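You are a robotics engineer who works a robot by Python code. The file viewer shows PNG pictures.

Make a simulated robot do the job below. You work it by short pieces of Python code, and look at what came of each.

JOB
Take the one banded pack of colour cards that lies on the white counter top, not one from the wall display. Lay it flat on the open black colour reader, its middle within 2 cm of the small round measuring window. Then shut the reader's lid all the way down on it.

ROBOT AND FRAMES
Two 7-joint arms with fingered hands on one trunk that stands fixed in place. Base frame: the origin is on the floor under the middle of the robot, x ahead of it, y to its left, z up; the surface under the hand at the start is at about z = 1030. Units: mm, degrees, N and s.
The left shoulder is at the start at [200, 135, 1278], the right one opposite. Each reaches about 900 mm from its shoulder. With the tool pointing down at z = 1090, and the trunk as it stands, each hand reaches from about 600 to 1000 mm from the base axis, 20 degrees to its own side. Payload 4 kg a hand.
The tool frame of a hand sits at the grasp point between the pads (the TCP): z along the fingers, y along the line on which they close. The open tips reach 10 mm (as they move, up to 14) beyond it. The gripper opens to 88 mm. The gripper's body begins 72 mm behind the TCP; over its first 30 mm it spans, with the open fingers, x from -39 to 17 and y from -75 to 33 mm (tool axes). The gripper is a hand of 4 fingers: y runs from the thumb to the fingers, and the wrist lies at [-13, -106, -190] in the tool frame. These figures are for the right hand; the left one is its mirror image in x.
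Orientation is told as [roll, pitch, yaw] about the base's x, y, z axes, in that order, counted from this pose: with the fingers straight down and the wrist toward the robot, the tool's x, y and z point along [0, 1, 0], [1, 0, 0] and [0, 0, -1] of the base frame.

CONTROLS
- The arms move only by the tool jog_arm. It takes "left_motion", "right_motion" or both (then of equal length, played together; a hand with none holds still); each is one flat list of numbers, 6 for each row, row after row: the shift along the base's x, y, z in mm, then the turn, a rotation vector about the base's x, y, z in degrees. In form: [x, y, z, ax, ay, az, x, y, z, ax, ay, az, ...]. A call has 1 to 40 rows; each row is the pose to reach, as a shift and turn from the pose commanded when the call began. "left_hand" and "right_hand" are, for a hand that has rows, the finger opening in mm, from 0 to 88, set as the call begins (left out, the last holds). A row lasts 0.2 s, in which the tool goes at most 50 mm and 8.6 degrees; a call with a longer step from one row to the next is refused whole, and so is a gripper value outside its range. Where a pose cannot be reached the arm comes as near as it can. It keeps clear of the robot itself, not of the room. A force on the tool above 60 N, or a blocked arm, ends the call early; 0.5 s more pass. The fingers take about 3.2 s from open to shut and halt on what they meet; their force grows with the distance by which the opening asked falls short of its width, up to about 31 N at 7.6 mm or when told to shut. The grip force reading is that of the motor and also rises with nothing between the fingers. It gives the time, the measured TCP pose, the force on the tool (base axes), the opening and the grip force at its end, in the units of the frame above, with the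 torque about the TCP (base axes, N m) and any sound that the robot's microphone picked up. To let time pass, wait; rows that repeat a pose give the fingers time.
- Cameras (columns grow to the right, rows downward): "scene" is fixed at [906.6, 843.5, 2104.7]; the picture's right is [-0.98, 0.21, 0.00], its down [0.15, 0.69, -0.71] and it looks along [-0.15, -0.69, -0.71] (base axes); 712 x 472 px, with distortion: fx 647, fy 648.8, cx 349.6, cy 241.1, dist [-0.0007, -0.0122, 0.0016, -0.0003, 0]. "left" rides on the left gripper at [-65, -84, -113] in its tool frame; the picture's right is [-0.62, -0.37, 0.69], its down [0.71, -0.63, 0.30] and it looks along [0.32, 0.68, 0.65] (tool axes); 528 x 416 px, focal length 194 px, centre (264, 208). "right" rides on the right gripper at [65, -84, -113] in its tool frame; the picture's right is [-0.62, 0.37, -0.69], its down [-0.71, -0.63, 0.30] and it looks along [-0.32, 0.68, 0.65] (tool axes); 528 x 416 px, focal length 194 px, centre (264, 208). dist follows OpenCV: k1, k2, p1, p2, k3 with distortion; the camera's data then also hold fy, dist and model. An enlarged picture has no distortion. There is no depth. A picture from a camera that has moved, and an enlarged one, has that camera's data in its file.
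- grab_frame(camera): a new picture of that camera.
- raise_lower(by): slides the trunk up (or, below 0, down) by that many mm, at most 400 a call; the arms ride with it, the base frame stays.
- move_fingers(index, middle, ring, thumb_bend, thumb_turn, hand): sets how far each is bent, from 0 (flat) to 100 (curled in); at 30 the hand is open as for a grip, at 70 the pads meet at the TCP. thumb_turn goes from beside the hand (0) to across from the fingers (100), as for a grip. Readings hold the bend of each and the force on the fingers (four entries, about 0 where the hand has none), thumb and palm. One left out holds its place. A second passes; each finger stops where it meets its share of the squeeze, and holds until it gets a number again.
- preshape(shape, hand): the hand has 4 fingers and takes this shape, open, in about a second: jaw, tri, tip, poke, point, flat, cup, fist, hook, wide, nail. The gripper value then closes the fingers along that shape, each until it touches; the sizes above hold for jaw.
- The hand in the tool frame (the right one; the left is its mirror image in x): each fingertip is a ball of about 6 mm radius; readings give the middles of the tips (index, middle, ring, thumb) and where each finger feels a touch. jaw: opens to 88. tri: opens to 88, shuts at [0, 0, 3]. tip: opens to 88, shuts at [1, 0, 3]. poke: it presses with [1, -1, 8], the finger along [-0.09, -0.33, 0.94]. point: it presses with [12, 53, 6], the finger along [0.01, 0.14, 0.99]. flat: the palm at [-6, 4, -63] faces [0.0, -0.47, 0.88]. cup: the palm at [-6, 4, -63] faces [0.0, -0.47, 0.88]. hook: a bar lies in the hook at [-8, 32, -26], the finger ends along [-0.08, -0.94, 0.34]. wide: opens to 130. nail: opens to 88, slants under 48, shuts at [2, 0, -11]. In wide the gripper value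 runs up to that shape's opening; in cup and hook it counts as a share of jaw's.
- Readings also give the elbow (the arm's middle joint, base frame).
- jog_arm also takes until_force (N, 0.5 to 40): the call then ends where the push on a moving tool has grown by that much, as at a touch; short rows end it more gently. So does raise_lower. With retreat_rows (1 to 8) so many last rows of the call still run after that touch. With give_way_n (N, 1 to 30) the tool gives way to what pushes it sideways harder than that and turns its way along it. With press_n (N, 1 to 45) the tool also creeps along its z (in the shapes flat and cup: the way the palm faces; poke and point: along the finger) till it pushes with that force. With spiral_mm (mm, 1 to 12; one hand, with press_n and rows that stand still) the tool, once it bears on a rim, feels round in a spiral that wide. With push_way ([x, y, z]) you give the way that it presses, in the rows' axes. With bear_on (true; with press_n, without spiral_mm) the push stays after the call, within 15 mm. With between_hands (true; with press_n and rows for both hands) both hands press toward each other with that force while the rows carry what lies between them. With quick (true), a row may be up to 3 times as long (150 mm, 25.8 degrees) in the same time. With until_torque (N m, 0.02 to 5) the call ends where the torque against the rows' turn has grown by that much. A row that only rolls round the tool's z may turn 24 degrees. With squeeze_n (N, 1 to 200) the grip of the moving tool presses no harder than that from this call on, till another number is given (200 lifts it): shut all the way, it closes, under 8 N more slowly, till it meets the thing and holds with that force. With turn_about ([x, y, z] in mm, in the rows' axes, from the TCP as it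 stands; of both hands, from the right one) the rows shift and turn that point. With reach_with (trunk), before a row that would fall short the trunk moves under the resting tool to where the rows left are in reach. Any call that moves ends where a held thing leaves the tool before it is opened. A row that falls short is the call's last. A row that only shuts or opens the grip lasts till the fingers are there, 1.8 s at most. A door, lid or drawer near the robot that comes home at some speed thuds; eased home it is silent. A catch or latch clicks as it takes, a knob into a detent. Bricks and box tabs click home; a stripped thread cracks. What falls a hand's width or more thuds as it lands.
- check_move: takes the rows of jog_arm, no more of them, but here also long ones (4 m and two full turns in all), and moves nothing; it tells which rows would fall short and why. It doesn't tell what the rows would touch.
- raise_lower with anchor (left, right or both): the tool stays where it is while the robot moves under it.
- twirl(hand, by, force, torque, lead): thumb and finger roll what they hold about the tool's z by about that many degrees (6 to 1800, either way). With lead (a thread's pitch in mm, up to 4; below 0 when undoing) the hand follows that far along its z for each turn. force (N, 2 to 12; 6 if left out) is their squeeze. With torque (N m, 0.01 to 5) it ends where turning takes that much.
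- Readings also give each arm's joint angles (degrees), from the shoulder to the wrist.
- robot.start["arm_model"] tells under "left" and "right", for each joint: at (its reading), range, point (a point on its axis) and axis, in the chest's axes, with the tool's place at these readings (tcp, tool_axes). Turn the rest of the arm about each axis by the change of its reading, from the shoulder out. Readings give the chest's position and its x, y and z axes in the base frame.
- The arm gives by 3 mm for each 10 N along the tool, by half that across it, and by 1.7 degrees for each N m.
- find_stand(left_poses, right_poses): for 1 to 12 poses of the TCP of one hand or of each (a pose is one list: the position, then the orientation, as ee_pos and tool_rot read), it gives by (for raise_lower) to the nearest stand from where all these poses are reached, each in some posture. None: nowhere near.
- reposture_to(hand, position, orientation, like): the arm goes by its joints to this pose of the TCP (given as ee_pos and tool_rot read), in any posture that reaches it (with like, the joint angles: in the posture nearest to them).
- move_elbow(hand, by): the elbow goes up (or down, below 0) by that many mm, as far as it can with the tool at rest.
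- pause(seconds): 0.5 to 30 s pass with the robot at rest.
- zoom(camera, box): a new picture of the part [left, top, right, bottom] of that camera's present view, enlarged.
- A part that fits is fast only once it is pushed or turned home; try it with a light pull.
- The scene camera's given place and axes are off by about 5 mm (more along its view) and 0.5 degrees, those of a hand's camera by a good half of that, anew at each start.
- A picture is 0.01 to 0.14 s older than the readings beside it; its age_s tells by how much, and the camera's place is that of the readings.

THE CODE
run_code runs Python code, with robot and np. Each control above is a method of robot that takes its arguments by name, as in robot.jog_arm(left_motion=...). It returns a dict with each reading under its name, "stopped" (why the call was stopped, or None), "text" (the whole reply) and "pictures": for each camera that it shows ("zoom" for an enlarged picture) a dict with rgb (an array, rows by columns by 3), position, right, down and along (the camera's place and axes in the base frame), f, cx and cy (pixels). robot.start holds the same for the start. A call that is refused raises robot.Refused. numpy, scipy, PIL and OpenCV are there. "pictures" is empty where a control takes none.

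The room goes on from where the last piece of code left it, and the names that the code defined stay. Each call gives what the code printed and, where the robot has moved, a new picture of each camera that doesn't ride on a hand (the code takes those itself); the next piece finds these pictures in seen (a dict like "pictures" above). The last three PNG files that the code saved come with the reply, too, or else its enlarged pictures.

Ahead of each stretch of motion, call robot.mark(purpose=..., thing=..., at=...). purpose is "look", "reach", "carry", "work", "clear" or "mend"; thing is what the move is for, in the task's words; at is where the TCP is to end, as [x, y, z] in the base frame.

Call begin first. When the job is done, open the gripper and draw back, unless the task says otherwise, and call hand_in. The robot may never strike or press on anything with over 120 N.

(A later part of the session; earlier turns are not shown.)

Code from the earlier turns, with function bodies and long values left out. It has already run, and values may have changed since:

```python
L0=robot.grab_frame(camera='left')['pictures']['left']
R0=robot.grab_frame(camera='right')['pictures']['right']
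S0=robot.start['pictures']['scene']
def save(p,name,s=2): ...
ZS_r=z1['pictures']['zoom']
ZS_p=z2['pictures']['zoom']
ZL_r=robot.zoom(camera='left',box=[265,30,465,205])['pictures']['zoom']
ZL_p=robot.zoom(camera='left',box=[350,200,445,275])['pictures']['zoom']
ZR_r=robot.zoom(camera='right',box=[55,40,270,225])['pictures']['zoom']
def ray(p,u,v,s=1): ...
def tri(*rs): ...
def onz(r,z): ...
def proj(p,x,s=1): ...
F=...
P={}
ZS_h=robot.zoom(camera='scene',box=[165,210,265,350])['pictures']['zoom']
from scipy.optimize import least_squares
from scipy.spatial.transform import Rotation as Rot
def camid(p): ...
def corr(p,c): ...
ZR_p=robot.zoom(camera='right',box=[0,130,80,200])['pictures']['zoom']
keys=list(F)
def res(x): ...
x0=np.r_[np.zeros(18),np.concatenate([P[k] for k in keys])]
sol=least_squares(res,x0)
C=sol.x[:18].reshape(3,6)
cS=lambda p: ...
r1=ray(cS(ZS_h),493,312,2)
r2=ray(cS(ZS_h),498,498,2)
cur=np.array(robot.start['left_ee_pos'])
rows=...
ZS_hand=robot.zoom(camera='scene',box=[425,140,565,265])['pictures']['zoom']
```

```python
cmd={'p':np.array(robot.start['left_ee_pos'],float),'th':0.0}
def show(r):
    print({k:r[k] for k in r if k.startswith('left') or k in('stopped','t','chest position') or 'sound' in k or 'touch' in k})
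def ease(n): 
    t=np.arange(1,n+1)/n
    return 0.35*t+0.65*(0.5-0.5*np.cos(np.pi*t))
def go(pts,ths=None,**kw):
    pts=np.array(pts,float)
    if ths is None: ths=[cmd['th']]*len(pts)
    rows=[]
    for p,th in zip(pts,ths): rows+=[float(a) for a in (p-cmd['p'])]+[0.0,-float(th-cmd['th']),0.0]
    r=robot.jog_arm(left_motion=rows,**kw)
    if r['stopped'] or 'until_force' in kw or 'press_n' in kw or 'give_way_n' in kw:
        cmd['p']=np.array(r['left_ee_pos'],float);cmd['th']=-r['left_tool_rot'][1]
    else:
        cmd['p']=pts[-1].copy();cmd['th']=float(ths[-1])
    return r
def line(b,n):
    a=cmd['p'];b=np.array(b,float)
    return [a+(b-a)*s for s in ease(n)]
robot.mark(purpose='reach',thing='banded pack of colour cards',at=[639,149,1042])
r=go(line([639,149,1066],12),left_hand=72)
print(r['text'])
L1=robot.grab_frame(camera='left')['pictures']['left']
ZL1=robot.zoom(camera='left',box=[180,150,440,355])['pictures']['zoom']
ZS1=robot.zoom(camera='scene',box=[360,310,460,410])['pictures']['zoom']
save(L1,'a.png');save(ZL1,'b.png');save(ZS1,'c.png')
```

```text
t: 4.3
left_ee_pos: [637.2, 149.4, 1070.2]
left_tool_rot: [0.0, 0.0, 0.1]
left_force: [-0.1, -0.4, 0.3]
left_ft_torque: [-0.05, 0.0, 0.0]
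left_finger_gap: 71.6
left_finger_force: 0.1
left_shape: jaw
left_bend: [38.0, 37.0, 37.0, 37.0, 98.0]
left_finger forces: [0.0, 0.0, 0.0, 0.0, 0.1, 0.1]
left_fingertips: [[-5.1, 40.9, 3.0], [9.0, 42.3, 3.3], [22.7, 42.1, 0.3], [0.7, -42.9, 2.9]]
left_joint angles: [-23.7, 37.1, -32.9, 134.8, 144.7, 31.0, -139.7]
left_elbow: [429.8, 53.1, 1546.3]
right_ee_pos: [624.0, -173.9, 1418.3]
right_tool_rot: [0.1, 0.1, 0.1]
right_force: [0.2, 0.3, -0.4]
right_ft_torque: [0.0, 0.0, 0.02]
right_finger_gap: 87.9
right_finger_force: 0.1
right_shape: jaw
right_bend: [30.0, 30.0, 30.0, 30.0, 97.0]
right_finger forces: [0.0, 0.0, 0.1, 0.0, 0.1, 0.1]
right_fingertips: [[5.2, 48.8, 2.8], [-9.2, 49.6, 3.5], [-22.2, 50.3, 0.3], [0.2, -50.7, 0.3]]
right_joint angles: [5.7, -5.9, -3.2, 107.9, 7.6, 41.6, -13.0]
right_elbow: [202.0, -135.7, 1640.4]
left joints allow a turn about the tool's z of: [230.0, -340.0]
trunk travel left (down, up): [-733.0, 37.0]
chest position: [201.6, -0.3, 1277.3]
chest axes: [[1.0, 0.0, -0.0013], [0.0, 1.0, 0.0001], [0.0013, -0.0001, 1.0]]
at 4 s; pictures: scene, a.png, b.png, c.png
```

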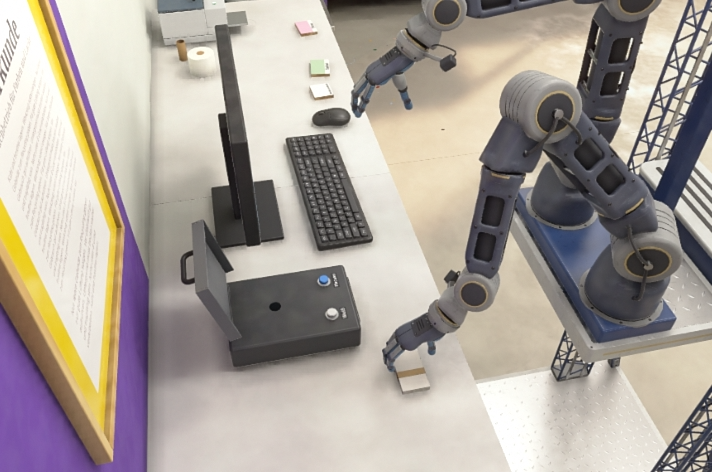

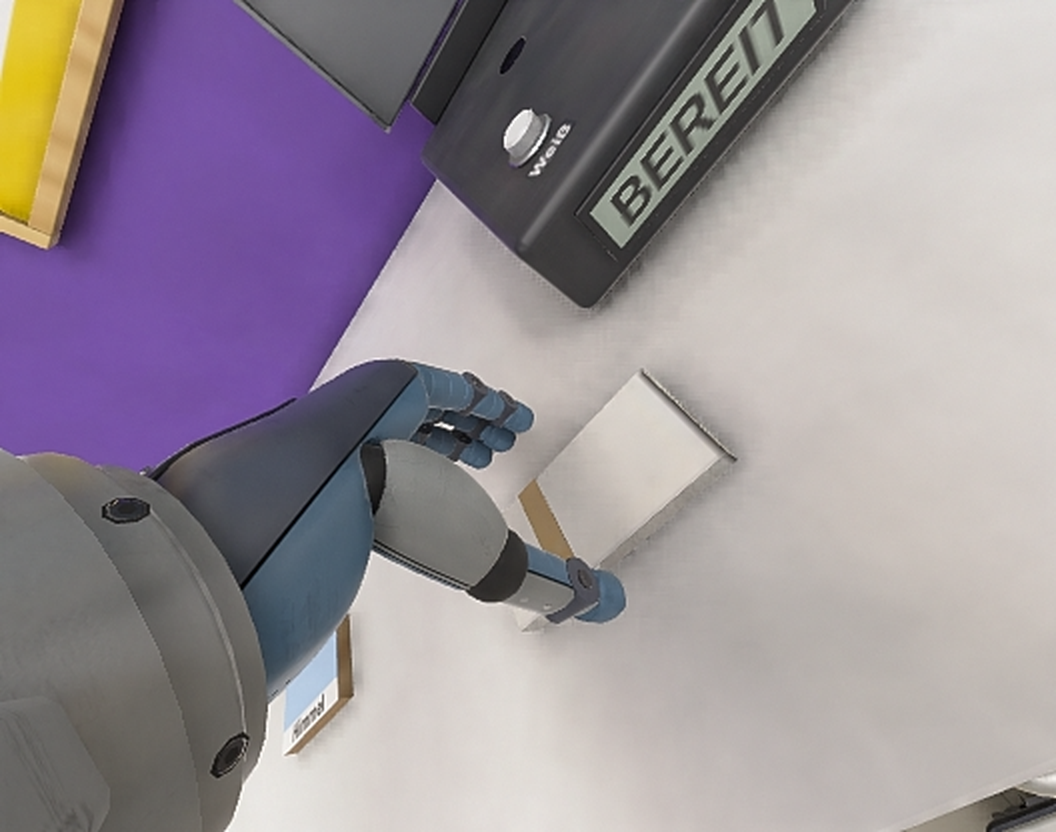

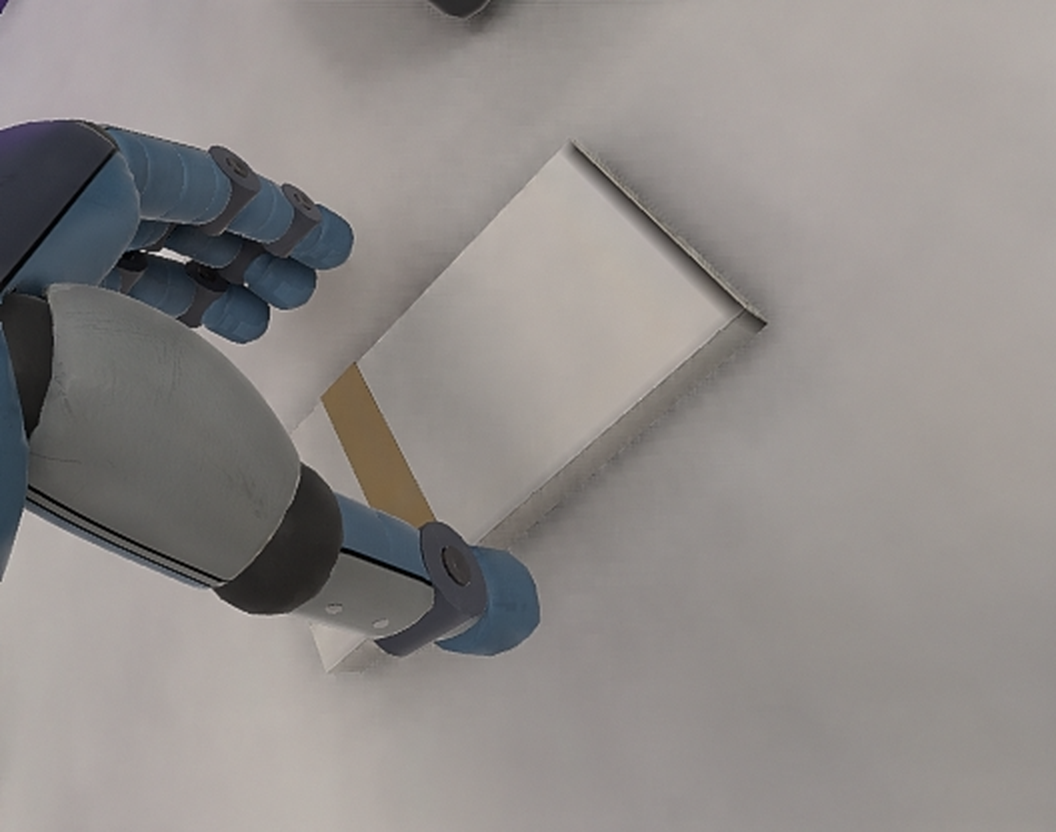

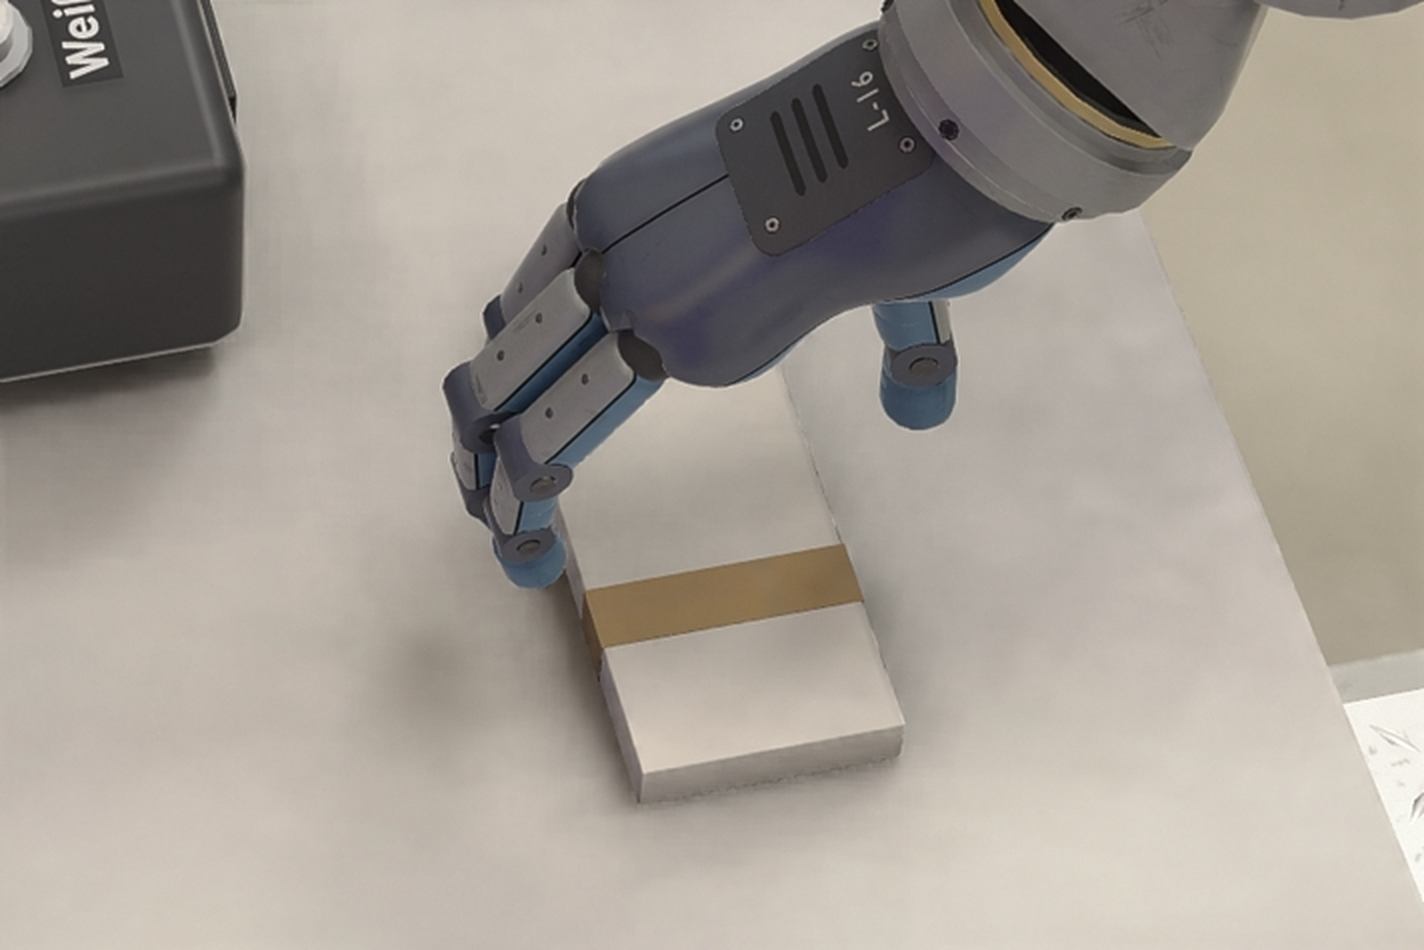

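```python
cmd['p']=np.array(r['left_ee_pos'],float)
print(ZL1['position'])
F['p_farR'].append((ZL1,570,141,2));F['p_nearR'].append((ZL1,748,308,2));F['p_nearL'].append((ZL1,329,671,2));F['band1_far'].append((ZL1,356,362,2))
F['window'].append((L1,512,55,2));F['white'].append((L1,517,129,2));F['lid_bot_L_rim'].append((L1,388,131,2))
F['p_farR'].append((ZR_p,373,466,2))
F['p_nearR_b']=[(ZL_p,881,334,2),(ZL1,767,324,2)];P['p_nearR_b']=np.array([610,95,1030.])
keys=list(F)
x0=np.r_[np.zeros(18),np.concatenate([P[k] for k in keys])]
sol=least_squares(res,x0)
C=sol.x[:18].reshape(3,6)
np.set_printoptions(precision=2)
print(C,sol.cost)
np.set_printoptions(precision=1)
for k,xx in zip(keys,sol.x[18:].reshape(-1,3)):print(k,xx)
for uv in[(570,141),(748,308),(329,671)]: print(onz(ray(ZL1,*uv,2),1040.5))
```

```text
[ 552.9   86.7 1180.4]
[[ 0.01  5.11  5.07 -0.1  -0.08  0.26]
 [-0.15 -4.65  0.57  0.09 -0.37 -0.17]
 [ 0.15  2.81 -1.17  0.44  0.02 -0.06]] 15.854207502031102
window [ 880.3    0.8 1095.9]
blue [ 771.8  -44.3 1104.1]
white [ 771.9   45.9 1105.4]
lid_top_L_rim [ 991.4   87.1 1276.8]
lid_top_R_rim [ 990.   -87.3 1276.8]
lid_top_L_back [1013.2   87.3 1270.2]
lid_top_R_back [1012.9  -88.  1269.8]
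lid_bot_L_rim [ 952.6   88.4 1128. ]
lid_bot_R_rim [ 952.3  -87.5 1128.5]
p_farR [ 667.9   91.8 1038.4]
p_nearR [ 613.3   91.8 1038.3]
p_nearL [ 613.9  210.9 1038.3]
p_farL [ 668.4  210.7 1038.4]
band1_far [ 668.3  167.2 1039.4]
band2_near [ 613.3  181.3 1038.7]
p_nearR_b [ 613.1   92.  1028.2]
[ 664.2   96.6 1040.5]
[ 611.2   96.1 1040.5]
[ 611.5  212.6 1040.5]
at 4 s; pictures: none, as the robot has not moved
```

```python
pts=[[638.5,149.3,1065],[639.8,149.2,1060],[640.5,149,1055],[640.5,149,1050],[640.5,149,1046],[640.5,149,1043]]+[[640.5,149,z] for z in np.arange(1041.5,1034,-1.0)]
r=go(pts,until_force=2.5)
print(r['text'])
ZL2=robot.zoom(camera='left',box=[180,150,440,355])['pictures']['zoom']
ZS2=robot.zoom(camera='scene',box=[360,310,460,410])['pictures']['zoom']
save(ZL2,'b.png');save(ZS2,'c.png')
```

```text
t: 6.5
left_ee_pos: [640.6, 150.0, 1040.7]
left_tool_rot: [0.0, 0.0, 0.1]
left_force: [0.0, 0.1, -0.4]
left_ft_torque: [-0.01, 0.01, -0.06]
left_finger_gap: 71.8
left_finger_force: 0.1
left_shape: jaw
left_bend: [38.0, 37.0, 37.0, 37.0, 98.0]
left_finger forces: [0.0, 0.0, 0.1, 0.0, 0.0, 0.0]
left_fingertips: [[-5.1, 40.9, 3.0], [9.0, 42.3, 3.3], [22.7, 42.1, 0.3], [0.7, -42.9, 2.9]]
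left_joint angles: [-24.1, 43.1, -33.3, 133.7, 147.4, 35.6, -140.0]
left_elbow: [454.4, 41.4, 1518.3]
right_ee_pos: [624.0, -174.0, 1418.2]
right_tool_rot: [0.1, 0.1, 0.1]
right_force: [0.6, 0.0, -0.3]
right_ft_torque: [0.0, -0.02, 0.02]
right_finger_gap: 87.9
right_finger_force: 0.1
right_shape: jaw
right_bend: [30.0, 30.0, 30.0, 30.0, 97.0]
right_finger forces: [0.0, 0.0, 0.1, 0.0, 0.1, 0.0]
right_fingertips: [[5.2, 48.8, 2.8], [-9.2, 49.6, 3.5], [-22.2, 50.3, 0.3], [0.2, -50.7, 0.3]]
right_joint angles: [5.7, -5.9, -3.2, 107.8, 7.6, 41.7, -13.0]
right_elbow: [202.0, -135.7, 1640.4]
left joints allow a turn about the tool's z of: [230.0, -340.0]
trunk travel left (down, up): [-733.0, 37.0]
chest position: [202.4, -0.1, 1276.6]
chest axes: [[1.0, -0.0001, -0.0014], [0.0001, 1.0, 0.0001], [0.0014, -0.0001, 1.0]]
stopped in row 8 (left hand): the force on the tool changed by as much as was asked; the commanded pose now lies on the row's line, as far along as the tool got
at 7 s; pictures: scene, b.png, c.png
```

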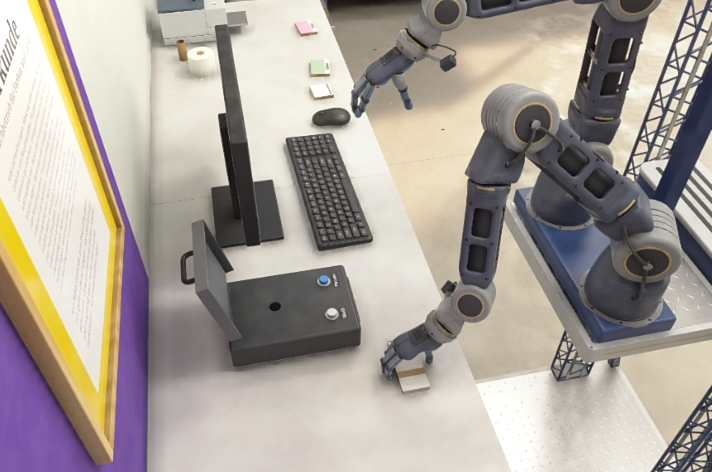

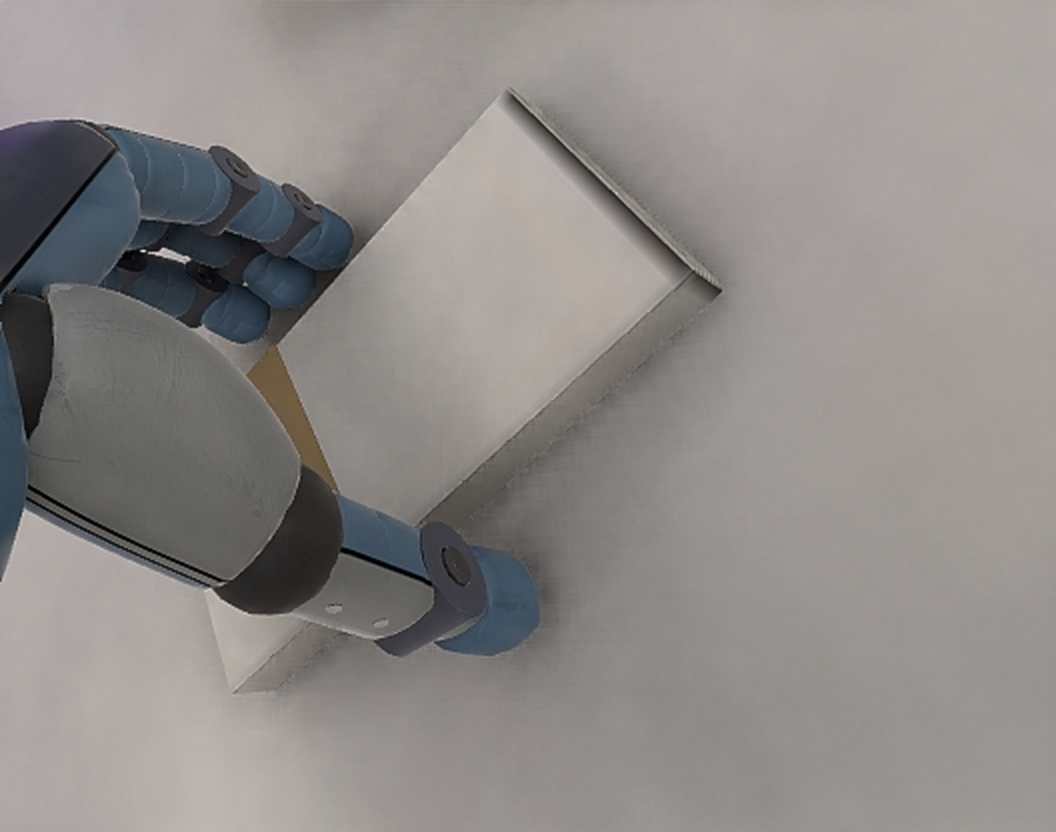

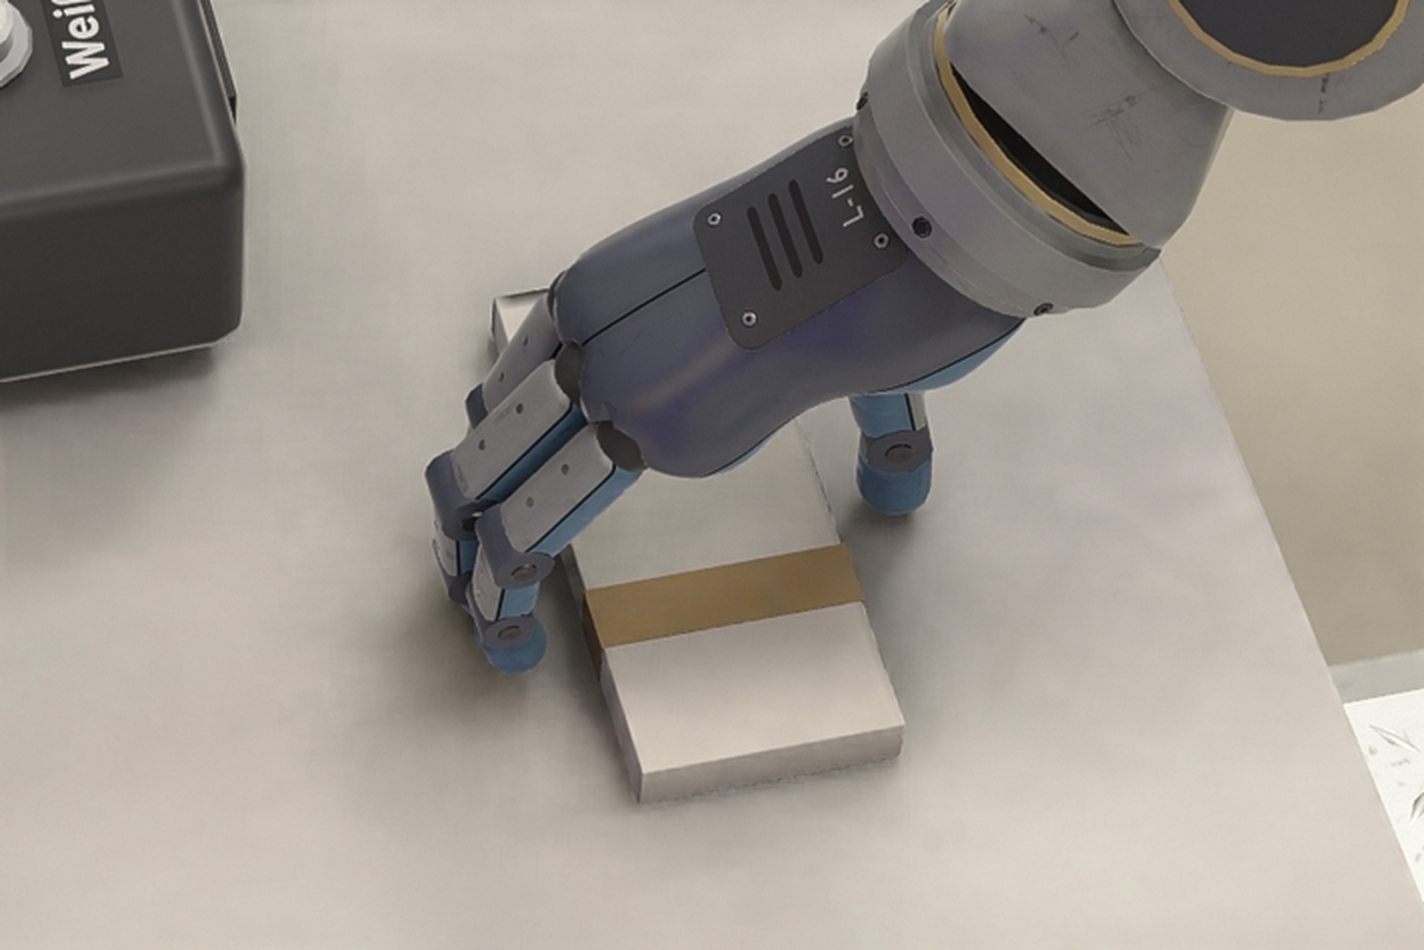

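```python
r=go([cmd['p']],left_hand=0,squeeze_n=12)
print(r['text'].split('right_ee_pos')[0])
ZL3=robot.zoom(camera='left',box=[180,150,440,355])['pictures']['zoom']
ZS3=robot.zoom(camera='scene',box=[360,310,460,410])['pictures']['zoom']
save(ZL3,'b.png');save(ZS3,'c.png')
```

```text
t: 8.2
left_ee_pos: [640.4, 149.8, 1040.8]
left_tool_rot: [0.0, 0.0, 0.1]
left_force: [1.2, -0.4, 0.6]
left_mean force: [-0.24, 0.17, 0.47]
left_ft_torque: [0.02, -0.01, 0.02]
left_finger_gap: 50.3
left_finger_force: 11.9
left_shape: jaw
left_bend: [48.0, 48.0, 48.0, 47.0, 99.0]
left_finger forces: [6.6, 3.0, 1.6, 0.1, 11.4, 0.0]
left_fingertips: [[-5.0, 30.1, 3.2], [9.6, 31.3, 3.2], [22.6, 31.3, 0.0], [-0.9, -32.2, 3.1]]
left_touch: [[-4.6, 27.0, 2.6], [9.2, 26.8, 3.5], [22.9, 25.6, 0.0], [-0.6, -28.6, 2.3]]
left_joint angles: [-24.1, 43.1, -33.2, 133.7, 147.3, 35.5, -139.9]
left_elbow: [451.4, 45.7, 1519.0]
at 8 s; pictures: scene, b.png, c.png
```

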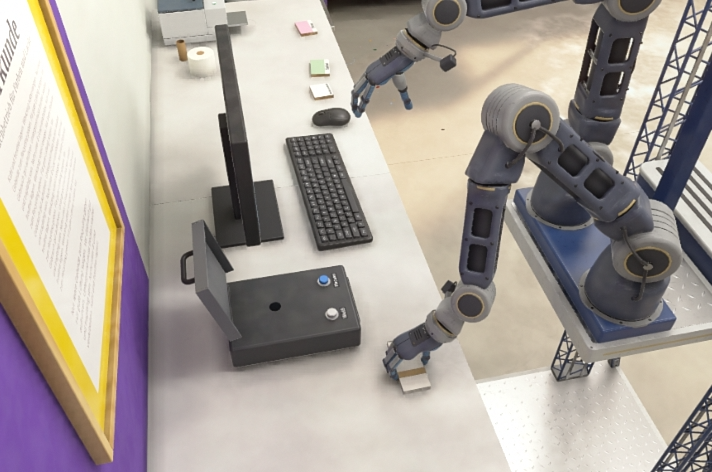

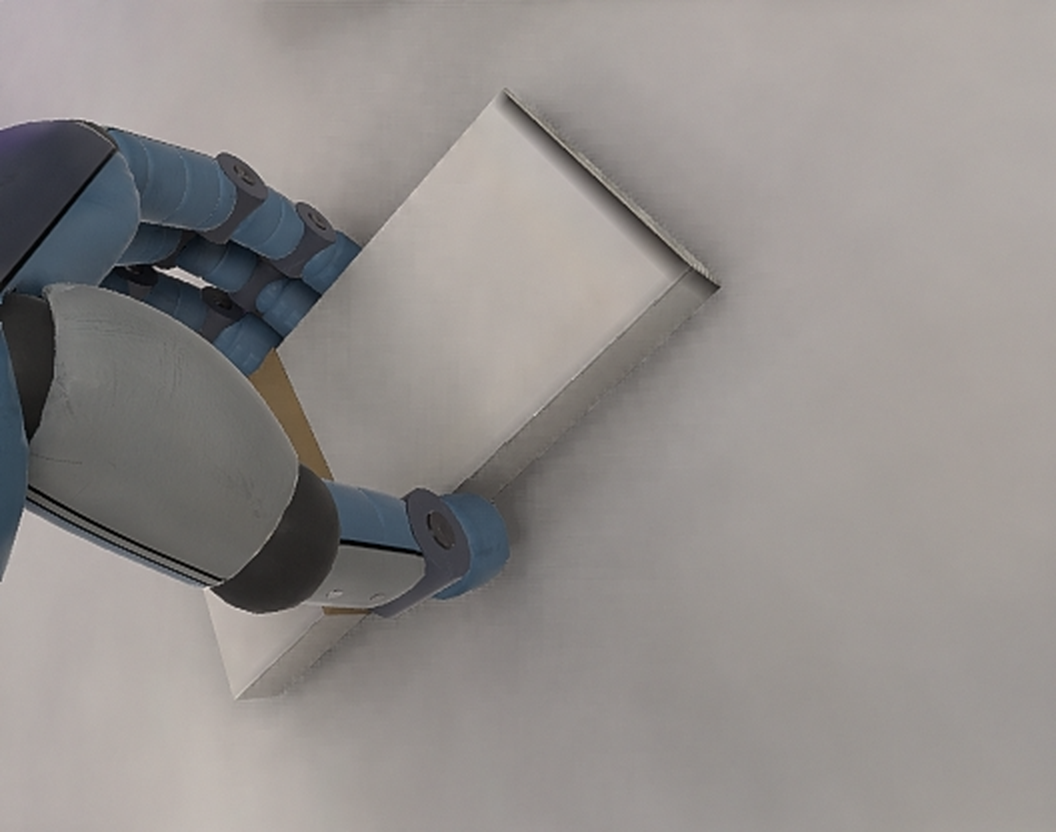

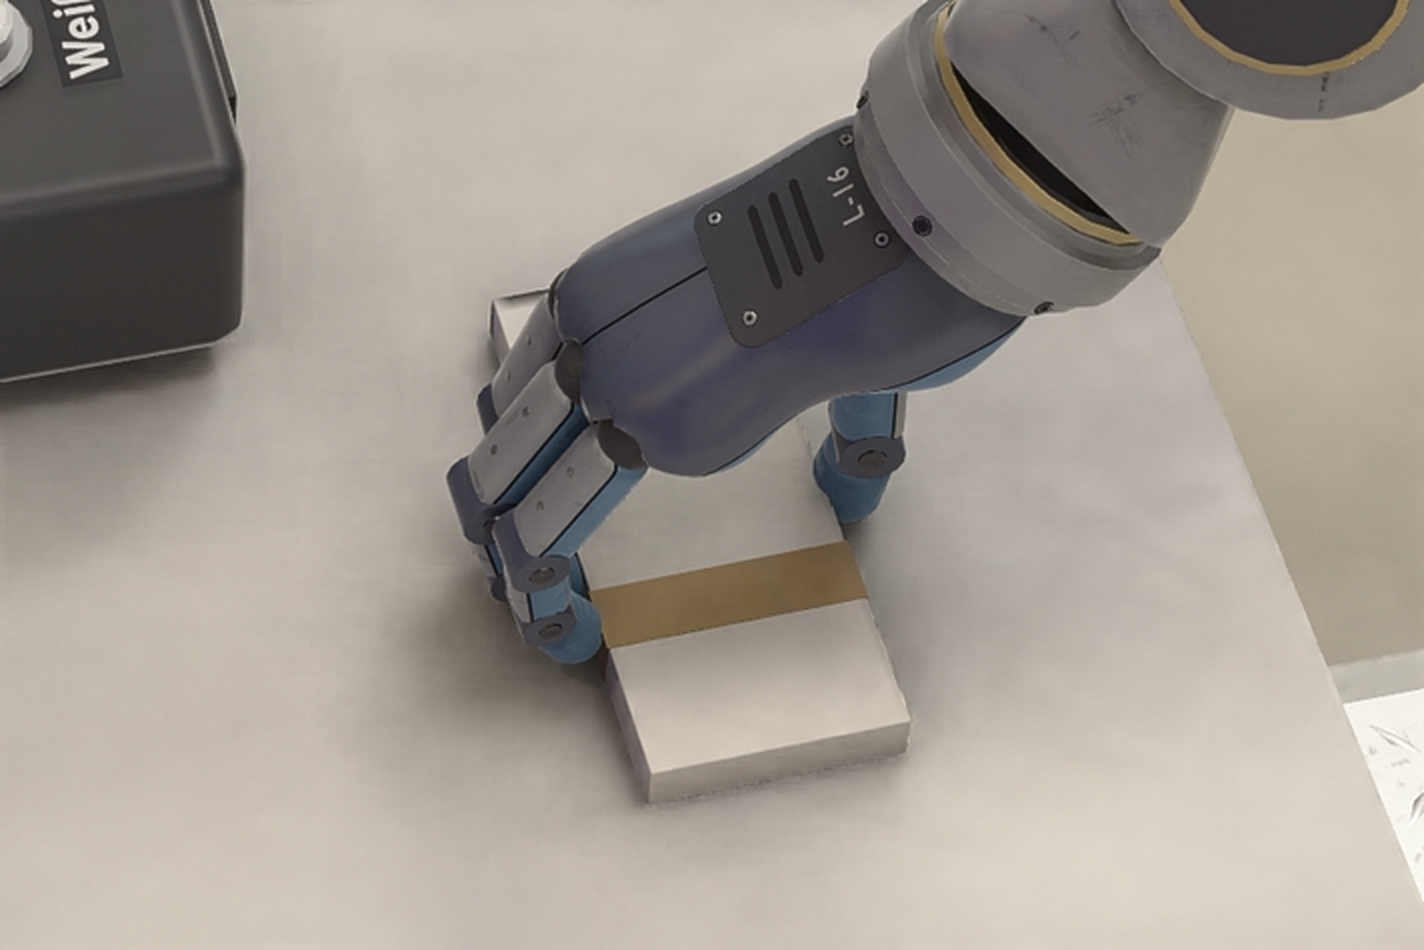

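```python
from scipy.interpolate import PchipInterpolator, CubicSpline
def spline(way,n,ths=None):
    W=np.array([cmd['p']]+[np.array(w,float) for w in way])
    T=np.array([cmd['th']]+(list(ths) if ths is not None else [cmd['th']]*len(way)),float)
    s=np.r_[0,np.cumsum(np.linalg.norm(np.diff(W,axis=0),axis=1))]
    f=PchipInterpolator(s,np.c_[W,T])
    o=f(ease(n)*s[-1]);return o[:,:3],o[:,3]
robot.mark(purpose='carry',thing='banded pack of colour cards',at=[880,-1,1107])
pts,ths=spline([[640.6,150,1070],[652,142,1120],[700,112,1156],[780,60,1164],[855,13,1152],[880,-1,1126]],17)
print(pts)
r=go(pts,ths)
print(r['text'].split('right_ee_pos')[0], r['stopped'])
L4=robot.grab_frame(camera='left')['pictures']['left']
ZL4=robot.zoom(camera='left',box=[180,150,440,355])['pictures']['zoom']
ZS4=robot.zoom(camera='scene',box=[165,200,375,380])['pictures']['zoom']
save(L4,'a.png');save(ZL4,'b.png');save(ZS4,'c.png')
```

```text
[[ 640.6  150.  1050.5]
 [ 640.6  150.  1064.3]
 [ 641.4  149.4 1082. ]
 [ 646.   146.1 1103.8]
 [ 654.   140.7 1123.6]
 [ 670.9  130.1 1141.5]
 [ 694.6  115.4 1154.6]
 [ 718.1  100.3 1159.1]
 [ 743.3   83.8 1162.2]
 [ 768.6   67.3 1163.8]
 [ 792.9   51.8 1163.6]
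 [ 816.2   36.9 1161.1]
 [ 836.8   24.  1157.2]
 [ 853.3   14.  1152.6]
 [ 865.4    7.  1144.8]
 [ 874.2    2.1 1134.2]
 [ 880.    -1.  1126. ]]
t: 12.1
left_ee_pos: [877.9, -1.4, 1124.6]
left_tool_rot: [0.0, 0.1, 0.1]
left_force: [-1.4, -0.5, -0.5]
left_ft_torque: [-0.03, 0.01, -0.02]
left_finger_gap: 50.2
left_finger_force: 11.8
left_shape: jaw
left_bend: [48.0, 48.0, 48.0, 47.0, 100.0]
left_finger forces: [6.3, 2.9, 1.9, 0.0, 11.1, 0.0]
left_fingertips: [[-5.0, 30.1, 3.2], [9.6, 31.3, 3.2], [22.6, 31.3, 0.0], [-0.4, -32.8, 2.4]]
left_touch: [[-5.1, 26.8, 2.9], [9.5, 27.8, 2.7], [23.1, 26.7, 0.0], [0.4, -28.5, 2.6]]
left_joint angles: [-2.0, 52.5, 18.1, 74.8, 127.8, -24.7, -128.7]
left_elbow: [505.0, 113.9, 1466.4]
 None
at 12 s; pictures: scene, a.png, b.png, c.png
```

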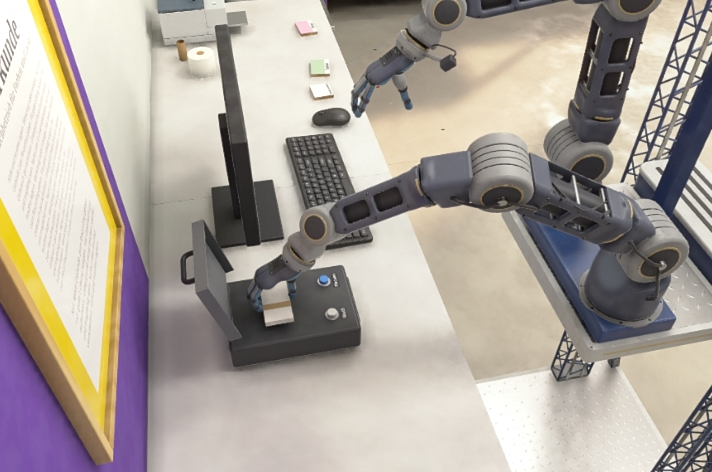

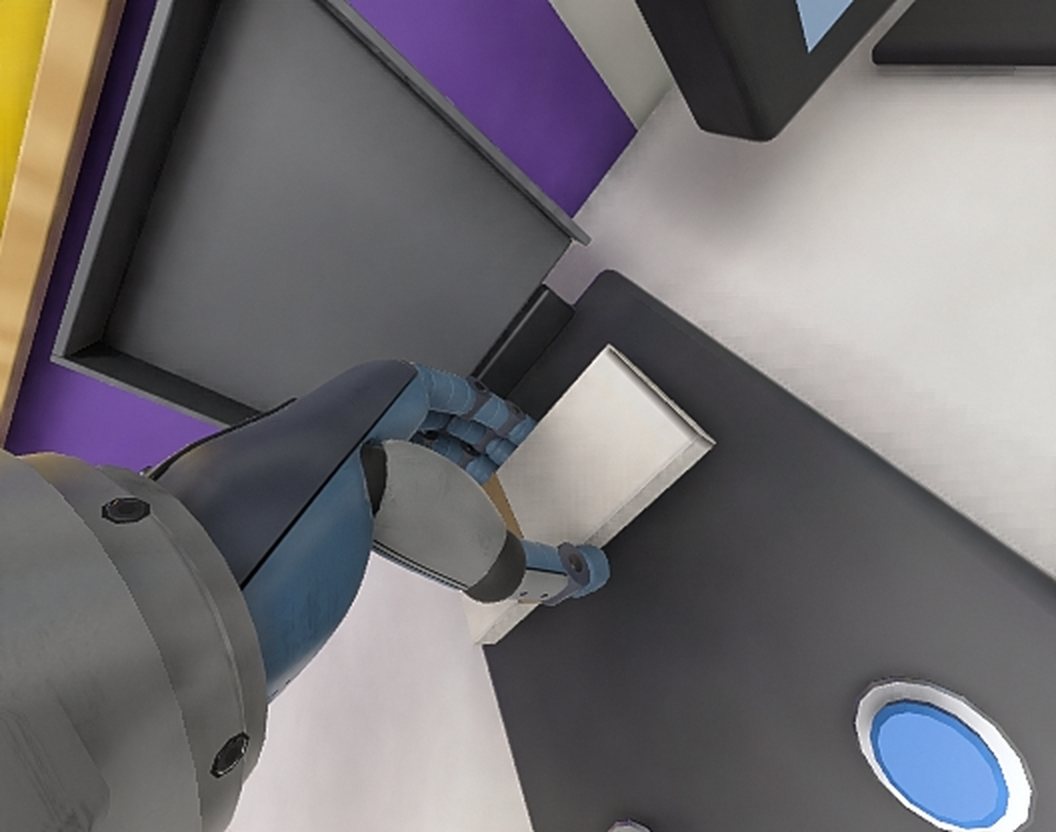

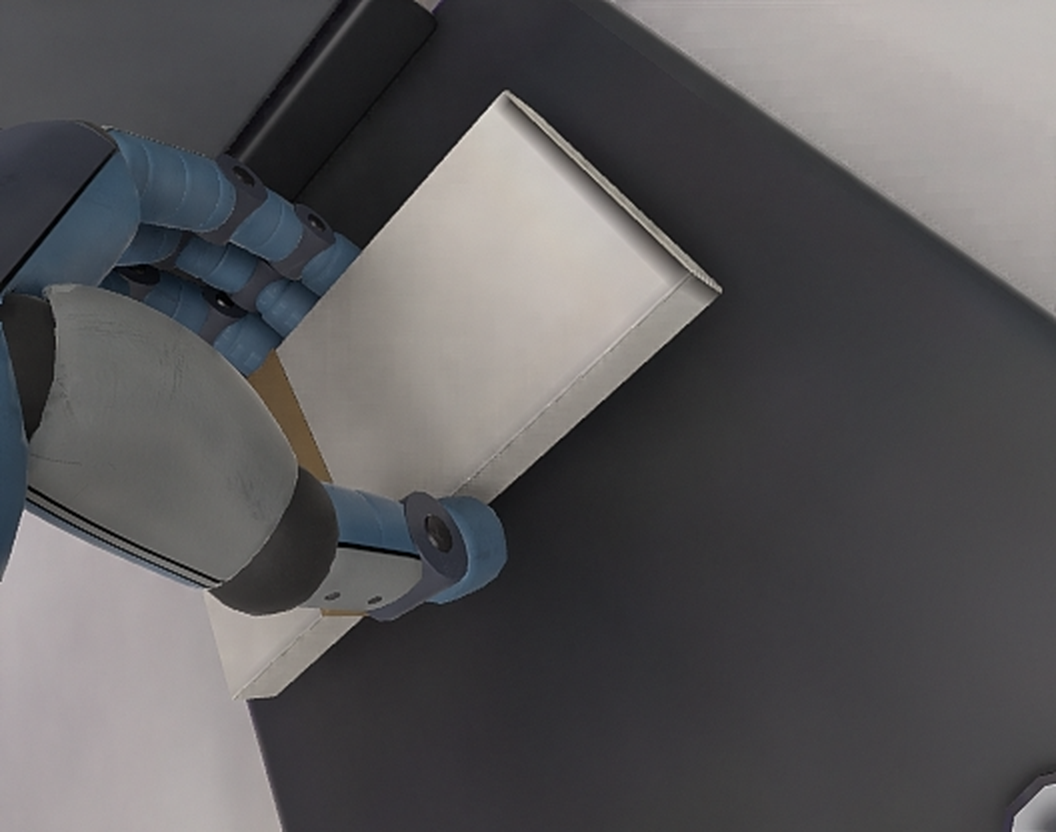

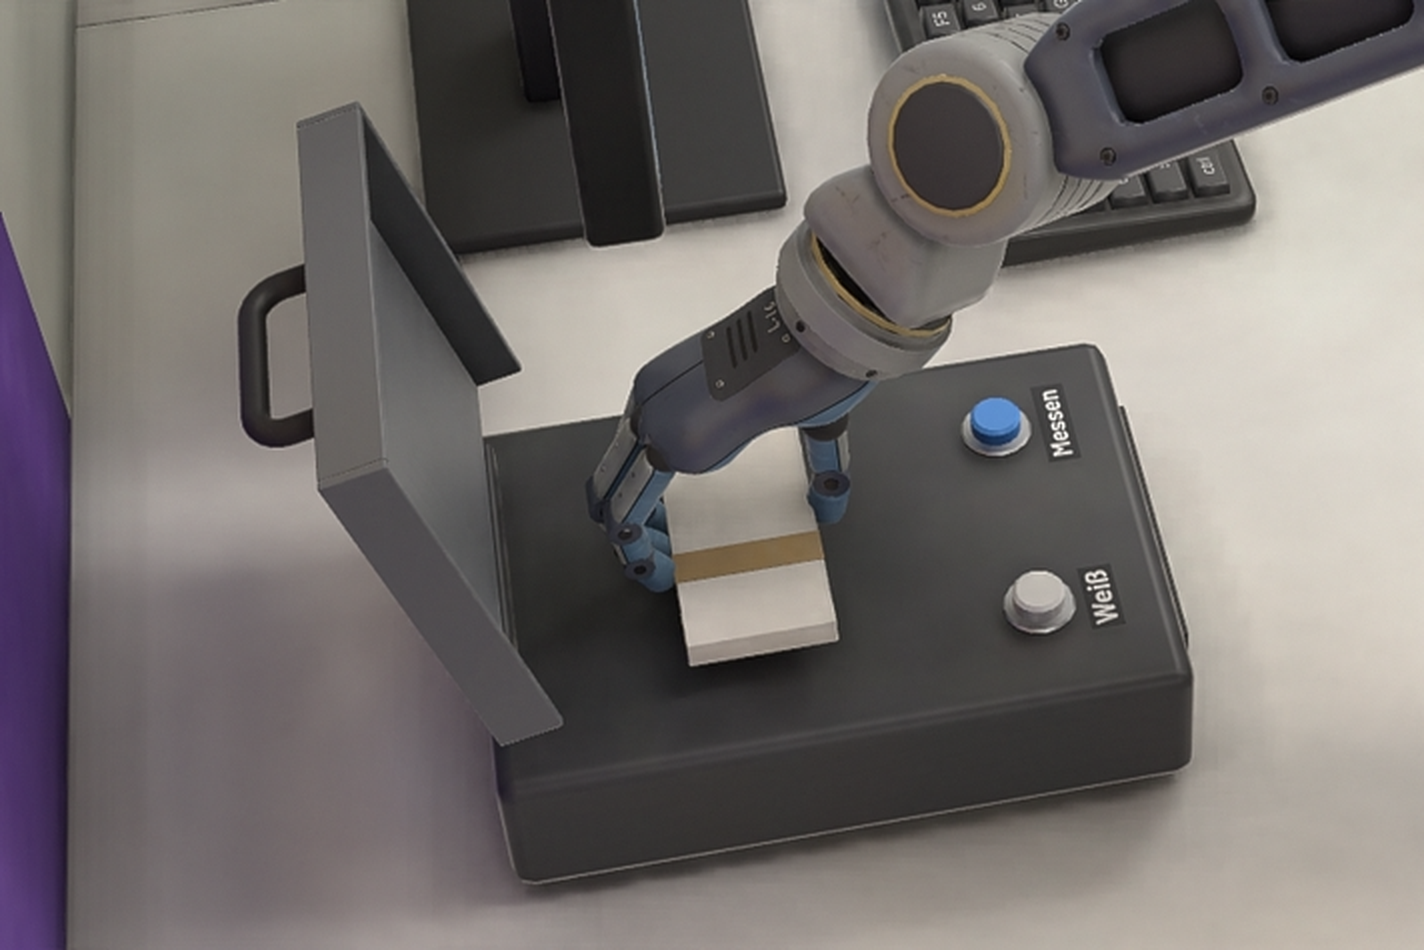

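```python
pts=[[880.5,-1,1121],[881,-1,1116],[881,-1,1113]]+[[881,-1,z] for z in np.arange(1111,1099,-1.2)]
r=go(pts,until_force=3)
print(r['text'].split('right_ee_pos')[0], r['stopped'])
ZL5=robot.zoom(camera='left',box=[180,150,440,355])['pictures']['zoom']
ZS5=robot.zoom(camera='scene',box=[165,200,375,380])['pictures']['zoom']
save(ZL5,'b.png');save(ZS5,'c.png')
```

```text
t: 14.3
left_ee_pos: [880.5, -2.0, 1107.4]
left_tool_rot: [0.0, 0.0, 0.1]
left_force: [-0.4, -0.3, 0.5]
left_ft_torque: [-0.02, 0.03, -0.01]
left_finger_gap: 50.0
left_finger_force: 11.9
left_shape: jaw
left_bend: [48.0, 48.0, 48.0, 47.0, 100.0]
left_finger forces: [6.9, 3.5, 1.3, 0.0, 11.3, 0.1]
left_fingertips: [[-5.0, 30.1, 3.2], [9.3, 29.9, 2.7], [22.6, 31.3, 0.0], [0.3, -32.8, 3.1]]
left_touch: [[-5.0, 25.1, 2.8], [7.9, 27.0, 3.7], [22.2, 25.6, 0.1], [-0.3, -29.6, 3.2]]
left_joint angles: [-3.5, 54.1, 15.4, 74.4, 128.7, -22.6, -128.4]
left_elbow: [511.3, 104.3, 1461.3]
 stopped in row 8 (left hand): the force on the tool changed by as much as was asked; the commanded pose now lies on the row's line, as far along as the tool got
at 14 s; pictures: scene, b.png, c.png
```

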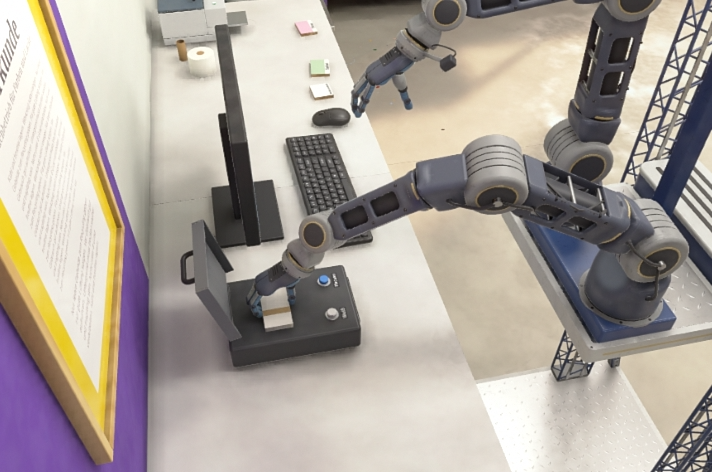

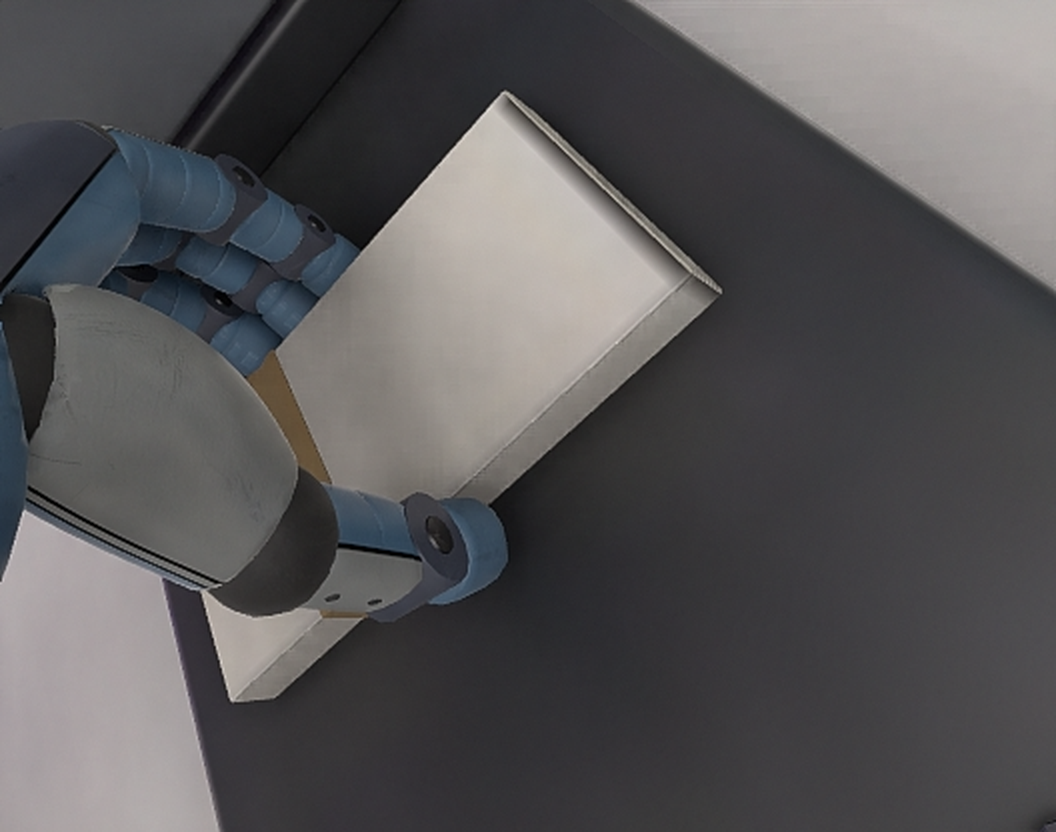

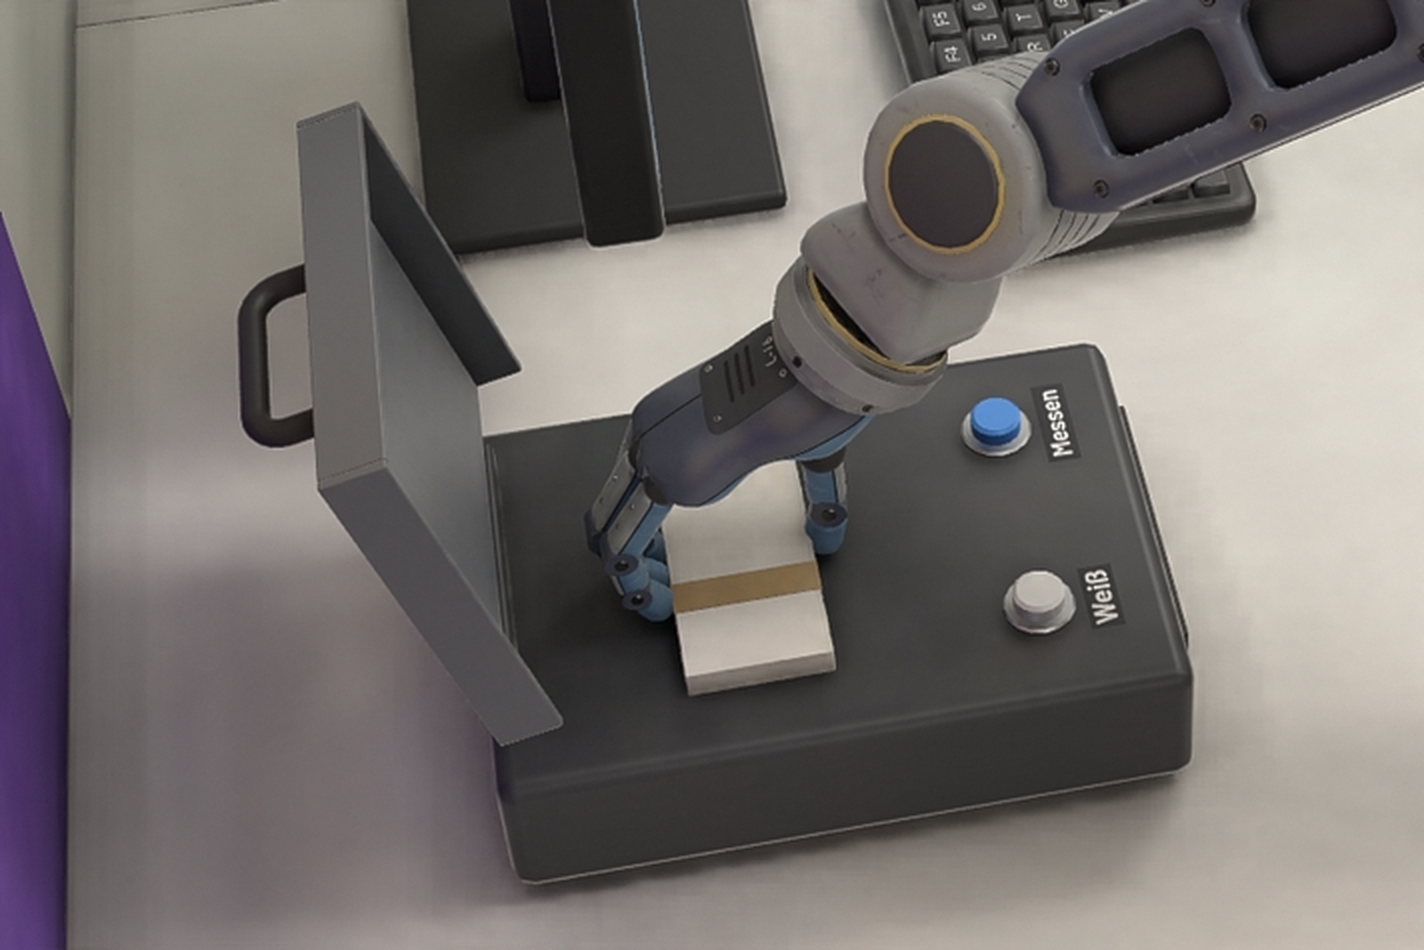

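```python
F['lid_top_L_rim'].append((L4,72,352,2)) if False else None
F['lid_bot_R_rim'].append((L4,591,240,2));F['blue'].append((L4,940,765,2))
sol=least_squares(res,sol.x)
C=sol.x[:18].reshape(3,6)
np.set_printoptions(precision=2);print(C,sol.cost);np.set_printoptions(precision=1)
Q=dict(zip(keys,sol.x[18:].reshape(-1,3)))
for k in Q:print(k,Q[k])
def ony(r,y):
    o,d=r;return o+d*(y-o[1])/d[1]
tcp3=np.array([640.4,149.8,1040.8])
for n,uv,y in[('ringMCP',(620,445),177),('ringPIP',(542,573),181),('ringDIP',(550,629),179),('ringtip',(580,640),172.4),('thumbIP',(871,458),158),('thumbtip',(845,495),149),('midPIP',(492,527),167),('midMCP',(568,372),159)]:
    print(n,ony(ray(cS(ZS3),*uv,2),y)-tcp3)
for n,uv,y in[('idxPIP',(243,176),137),('idxDIP',(315,221),138),('thIP',(440,528),141),('thMCP',(285,540),149)]:
    print(n,ony(ray(corr(ZL3,C[1]),*uv,2),y)-tcp3)
print('lid top corner from L4',proj(corr(L4,C[1]),Q['lid_top_L_rim'],2))
r1=ray(cS(ZS_h),493,312,2);r2=ray(cS(ZS_h),498,498,2)
for z in (1238,1240,1242,1244): print(z,onz(r1,z),onz(r2,z))
for uv in [(666,528),(579,557),(815,890),(894,861)]:print(ony(ray(cS(ZS_h),*uv,2),87.7))
print('pack end',onz(ray(cS(ZS5),689,696,2),Q['window'][2]),onz(ray(cS(ZS5),835,670,2),Q['window'][2]))
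ZRh=robot.zoom(camera='right',box=[150,70,250,170])['pictures']['zoom']
ZLh=robot.zoom(camera='left',box=[220,90,340,190])['pictures']['zoom']
save(ZRh,'a.png');save(ZLh,'b.png')
```

```text
[[ 0.61  8.36  8.24  0.09  0.21  0.57]
 [-1.69 -1.71  0.13  0.05 -0.34  0.17]
 [ 1.47 -1.3  -1.43  1.03  0.15  0.65]] 28.262848241217583
window [ 880.2    5.6 1094.8]
blue [ 772.2  -40.5 1102.3]
white [ 771.3   49.9 1104.2]
lid_top_L_rim [ 992.    92.4 1275.7]
lid_top_R_rim [ 991.6  -82.8 1274.9]
lid_top_L_back [1013.8   92.9 1269.1]
lid_top_R_back [1014.5  -83.2 1267.9]
lid_bot_L_rim [ 952.2   94.1 1127. ]
lid_bot_R_rim [ 952.8  -82.  1126.6]
p_farR [ 666.4   95.4 1037.5]
p_nearR [ 611.7   95.  1037.6]
p_nearL [ 611.6  214.3 1037.6]
p_farL [ 666.3  214.4 1037.5]
band1_far [ 666.4  170.9 1038.5]
band2_near [ 611.2  184.6 1038. ]
p_nearR_b [ 611.7   95.3 1027. ]
ringMCP [24.  27.2 57.1]
ringPIP [39.2 31.2 22.9]
ringDIP [35.8 29.2 -1.2]
ringtip [ 26.8  22.6 -17.8]
thumbIP [-37.8   8.2   8. ]
thumbtip [-37.1  -0.8 -17.9]
midPIP [45.9 17.2 20.9]
midMCP [30.   9.2 58.6]
idxPIP [ 30.8 -12.8  28.9]
idxDIP [ 27.6 -11.8  10.3]
thIP [-42.2  -8.8  16.3]
thMCP [-40.2  -0.8  38.5]
lid top corner from L4 [ 58.8 361.1]
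1238 [1038.   -30.6 1238. ] [1038.4   38.7 1238. ]
1240 [1037.7  -28.6 1240. ] [1038.1   40.5 1240. ]
1242 [1037.4  -26.6 1242. ] [1037.8   42.4 1242. ]
1244 [1037.1  -24.6 1244. ] [1037.5   44.3 1244. ]
[ 992.3   87.7 1270.6]
[1014.9   87.7 1264.7]
[ 974.7   87.7 1113.1]
[ 952.    87.7 1120.4]
pack end [ 906.4   65.4 1094.8] [ 851.8   64.3 1094.8]
at 14 s; pictures: a.png, b.png
```

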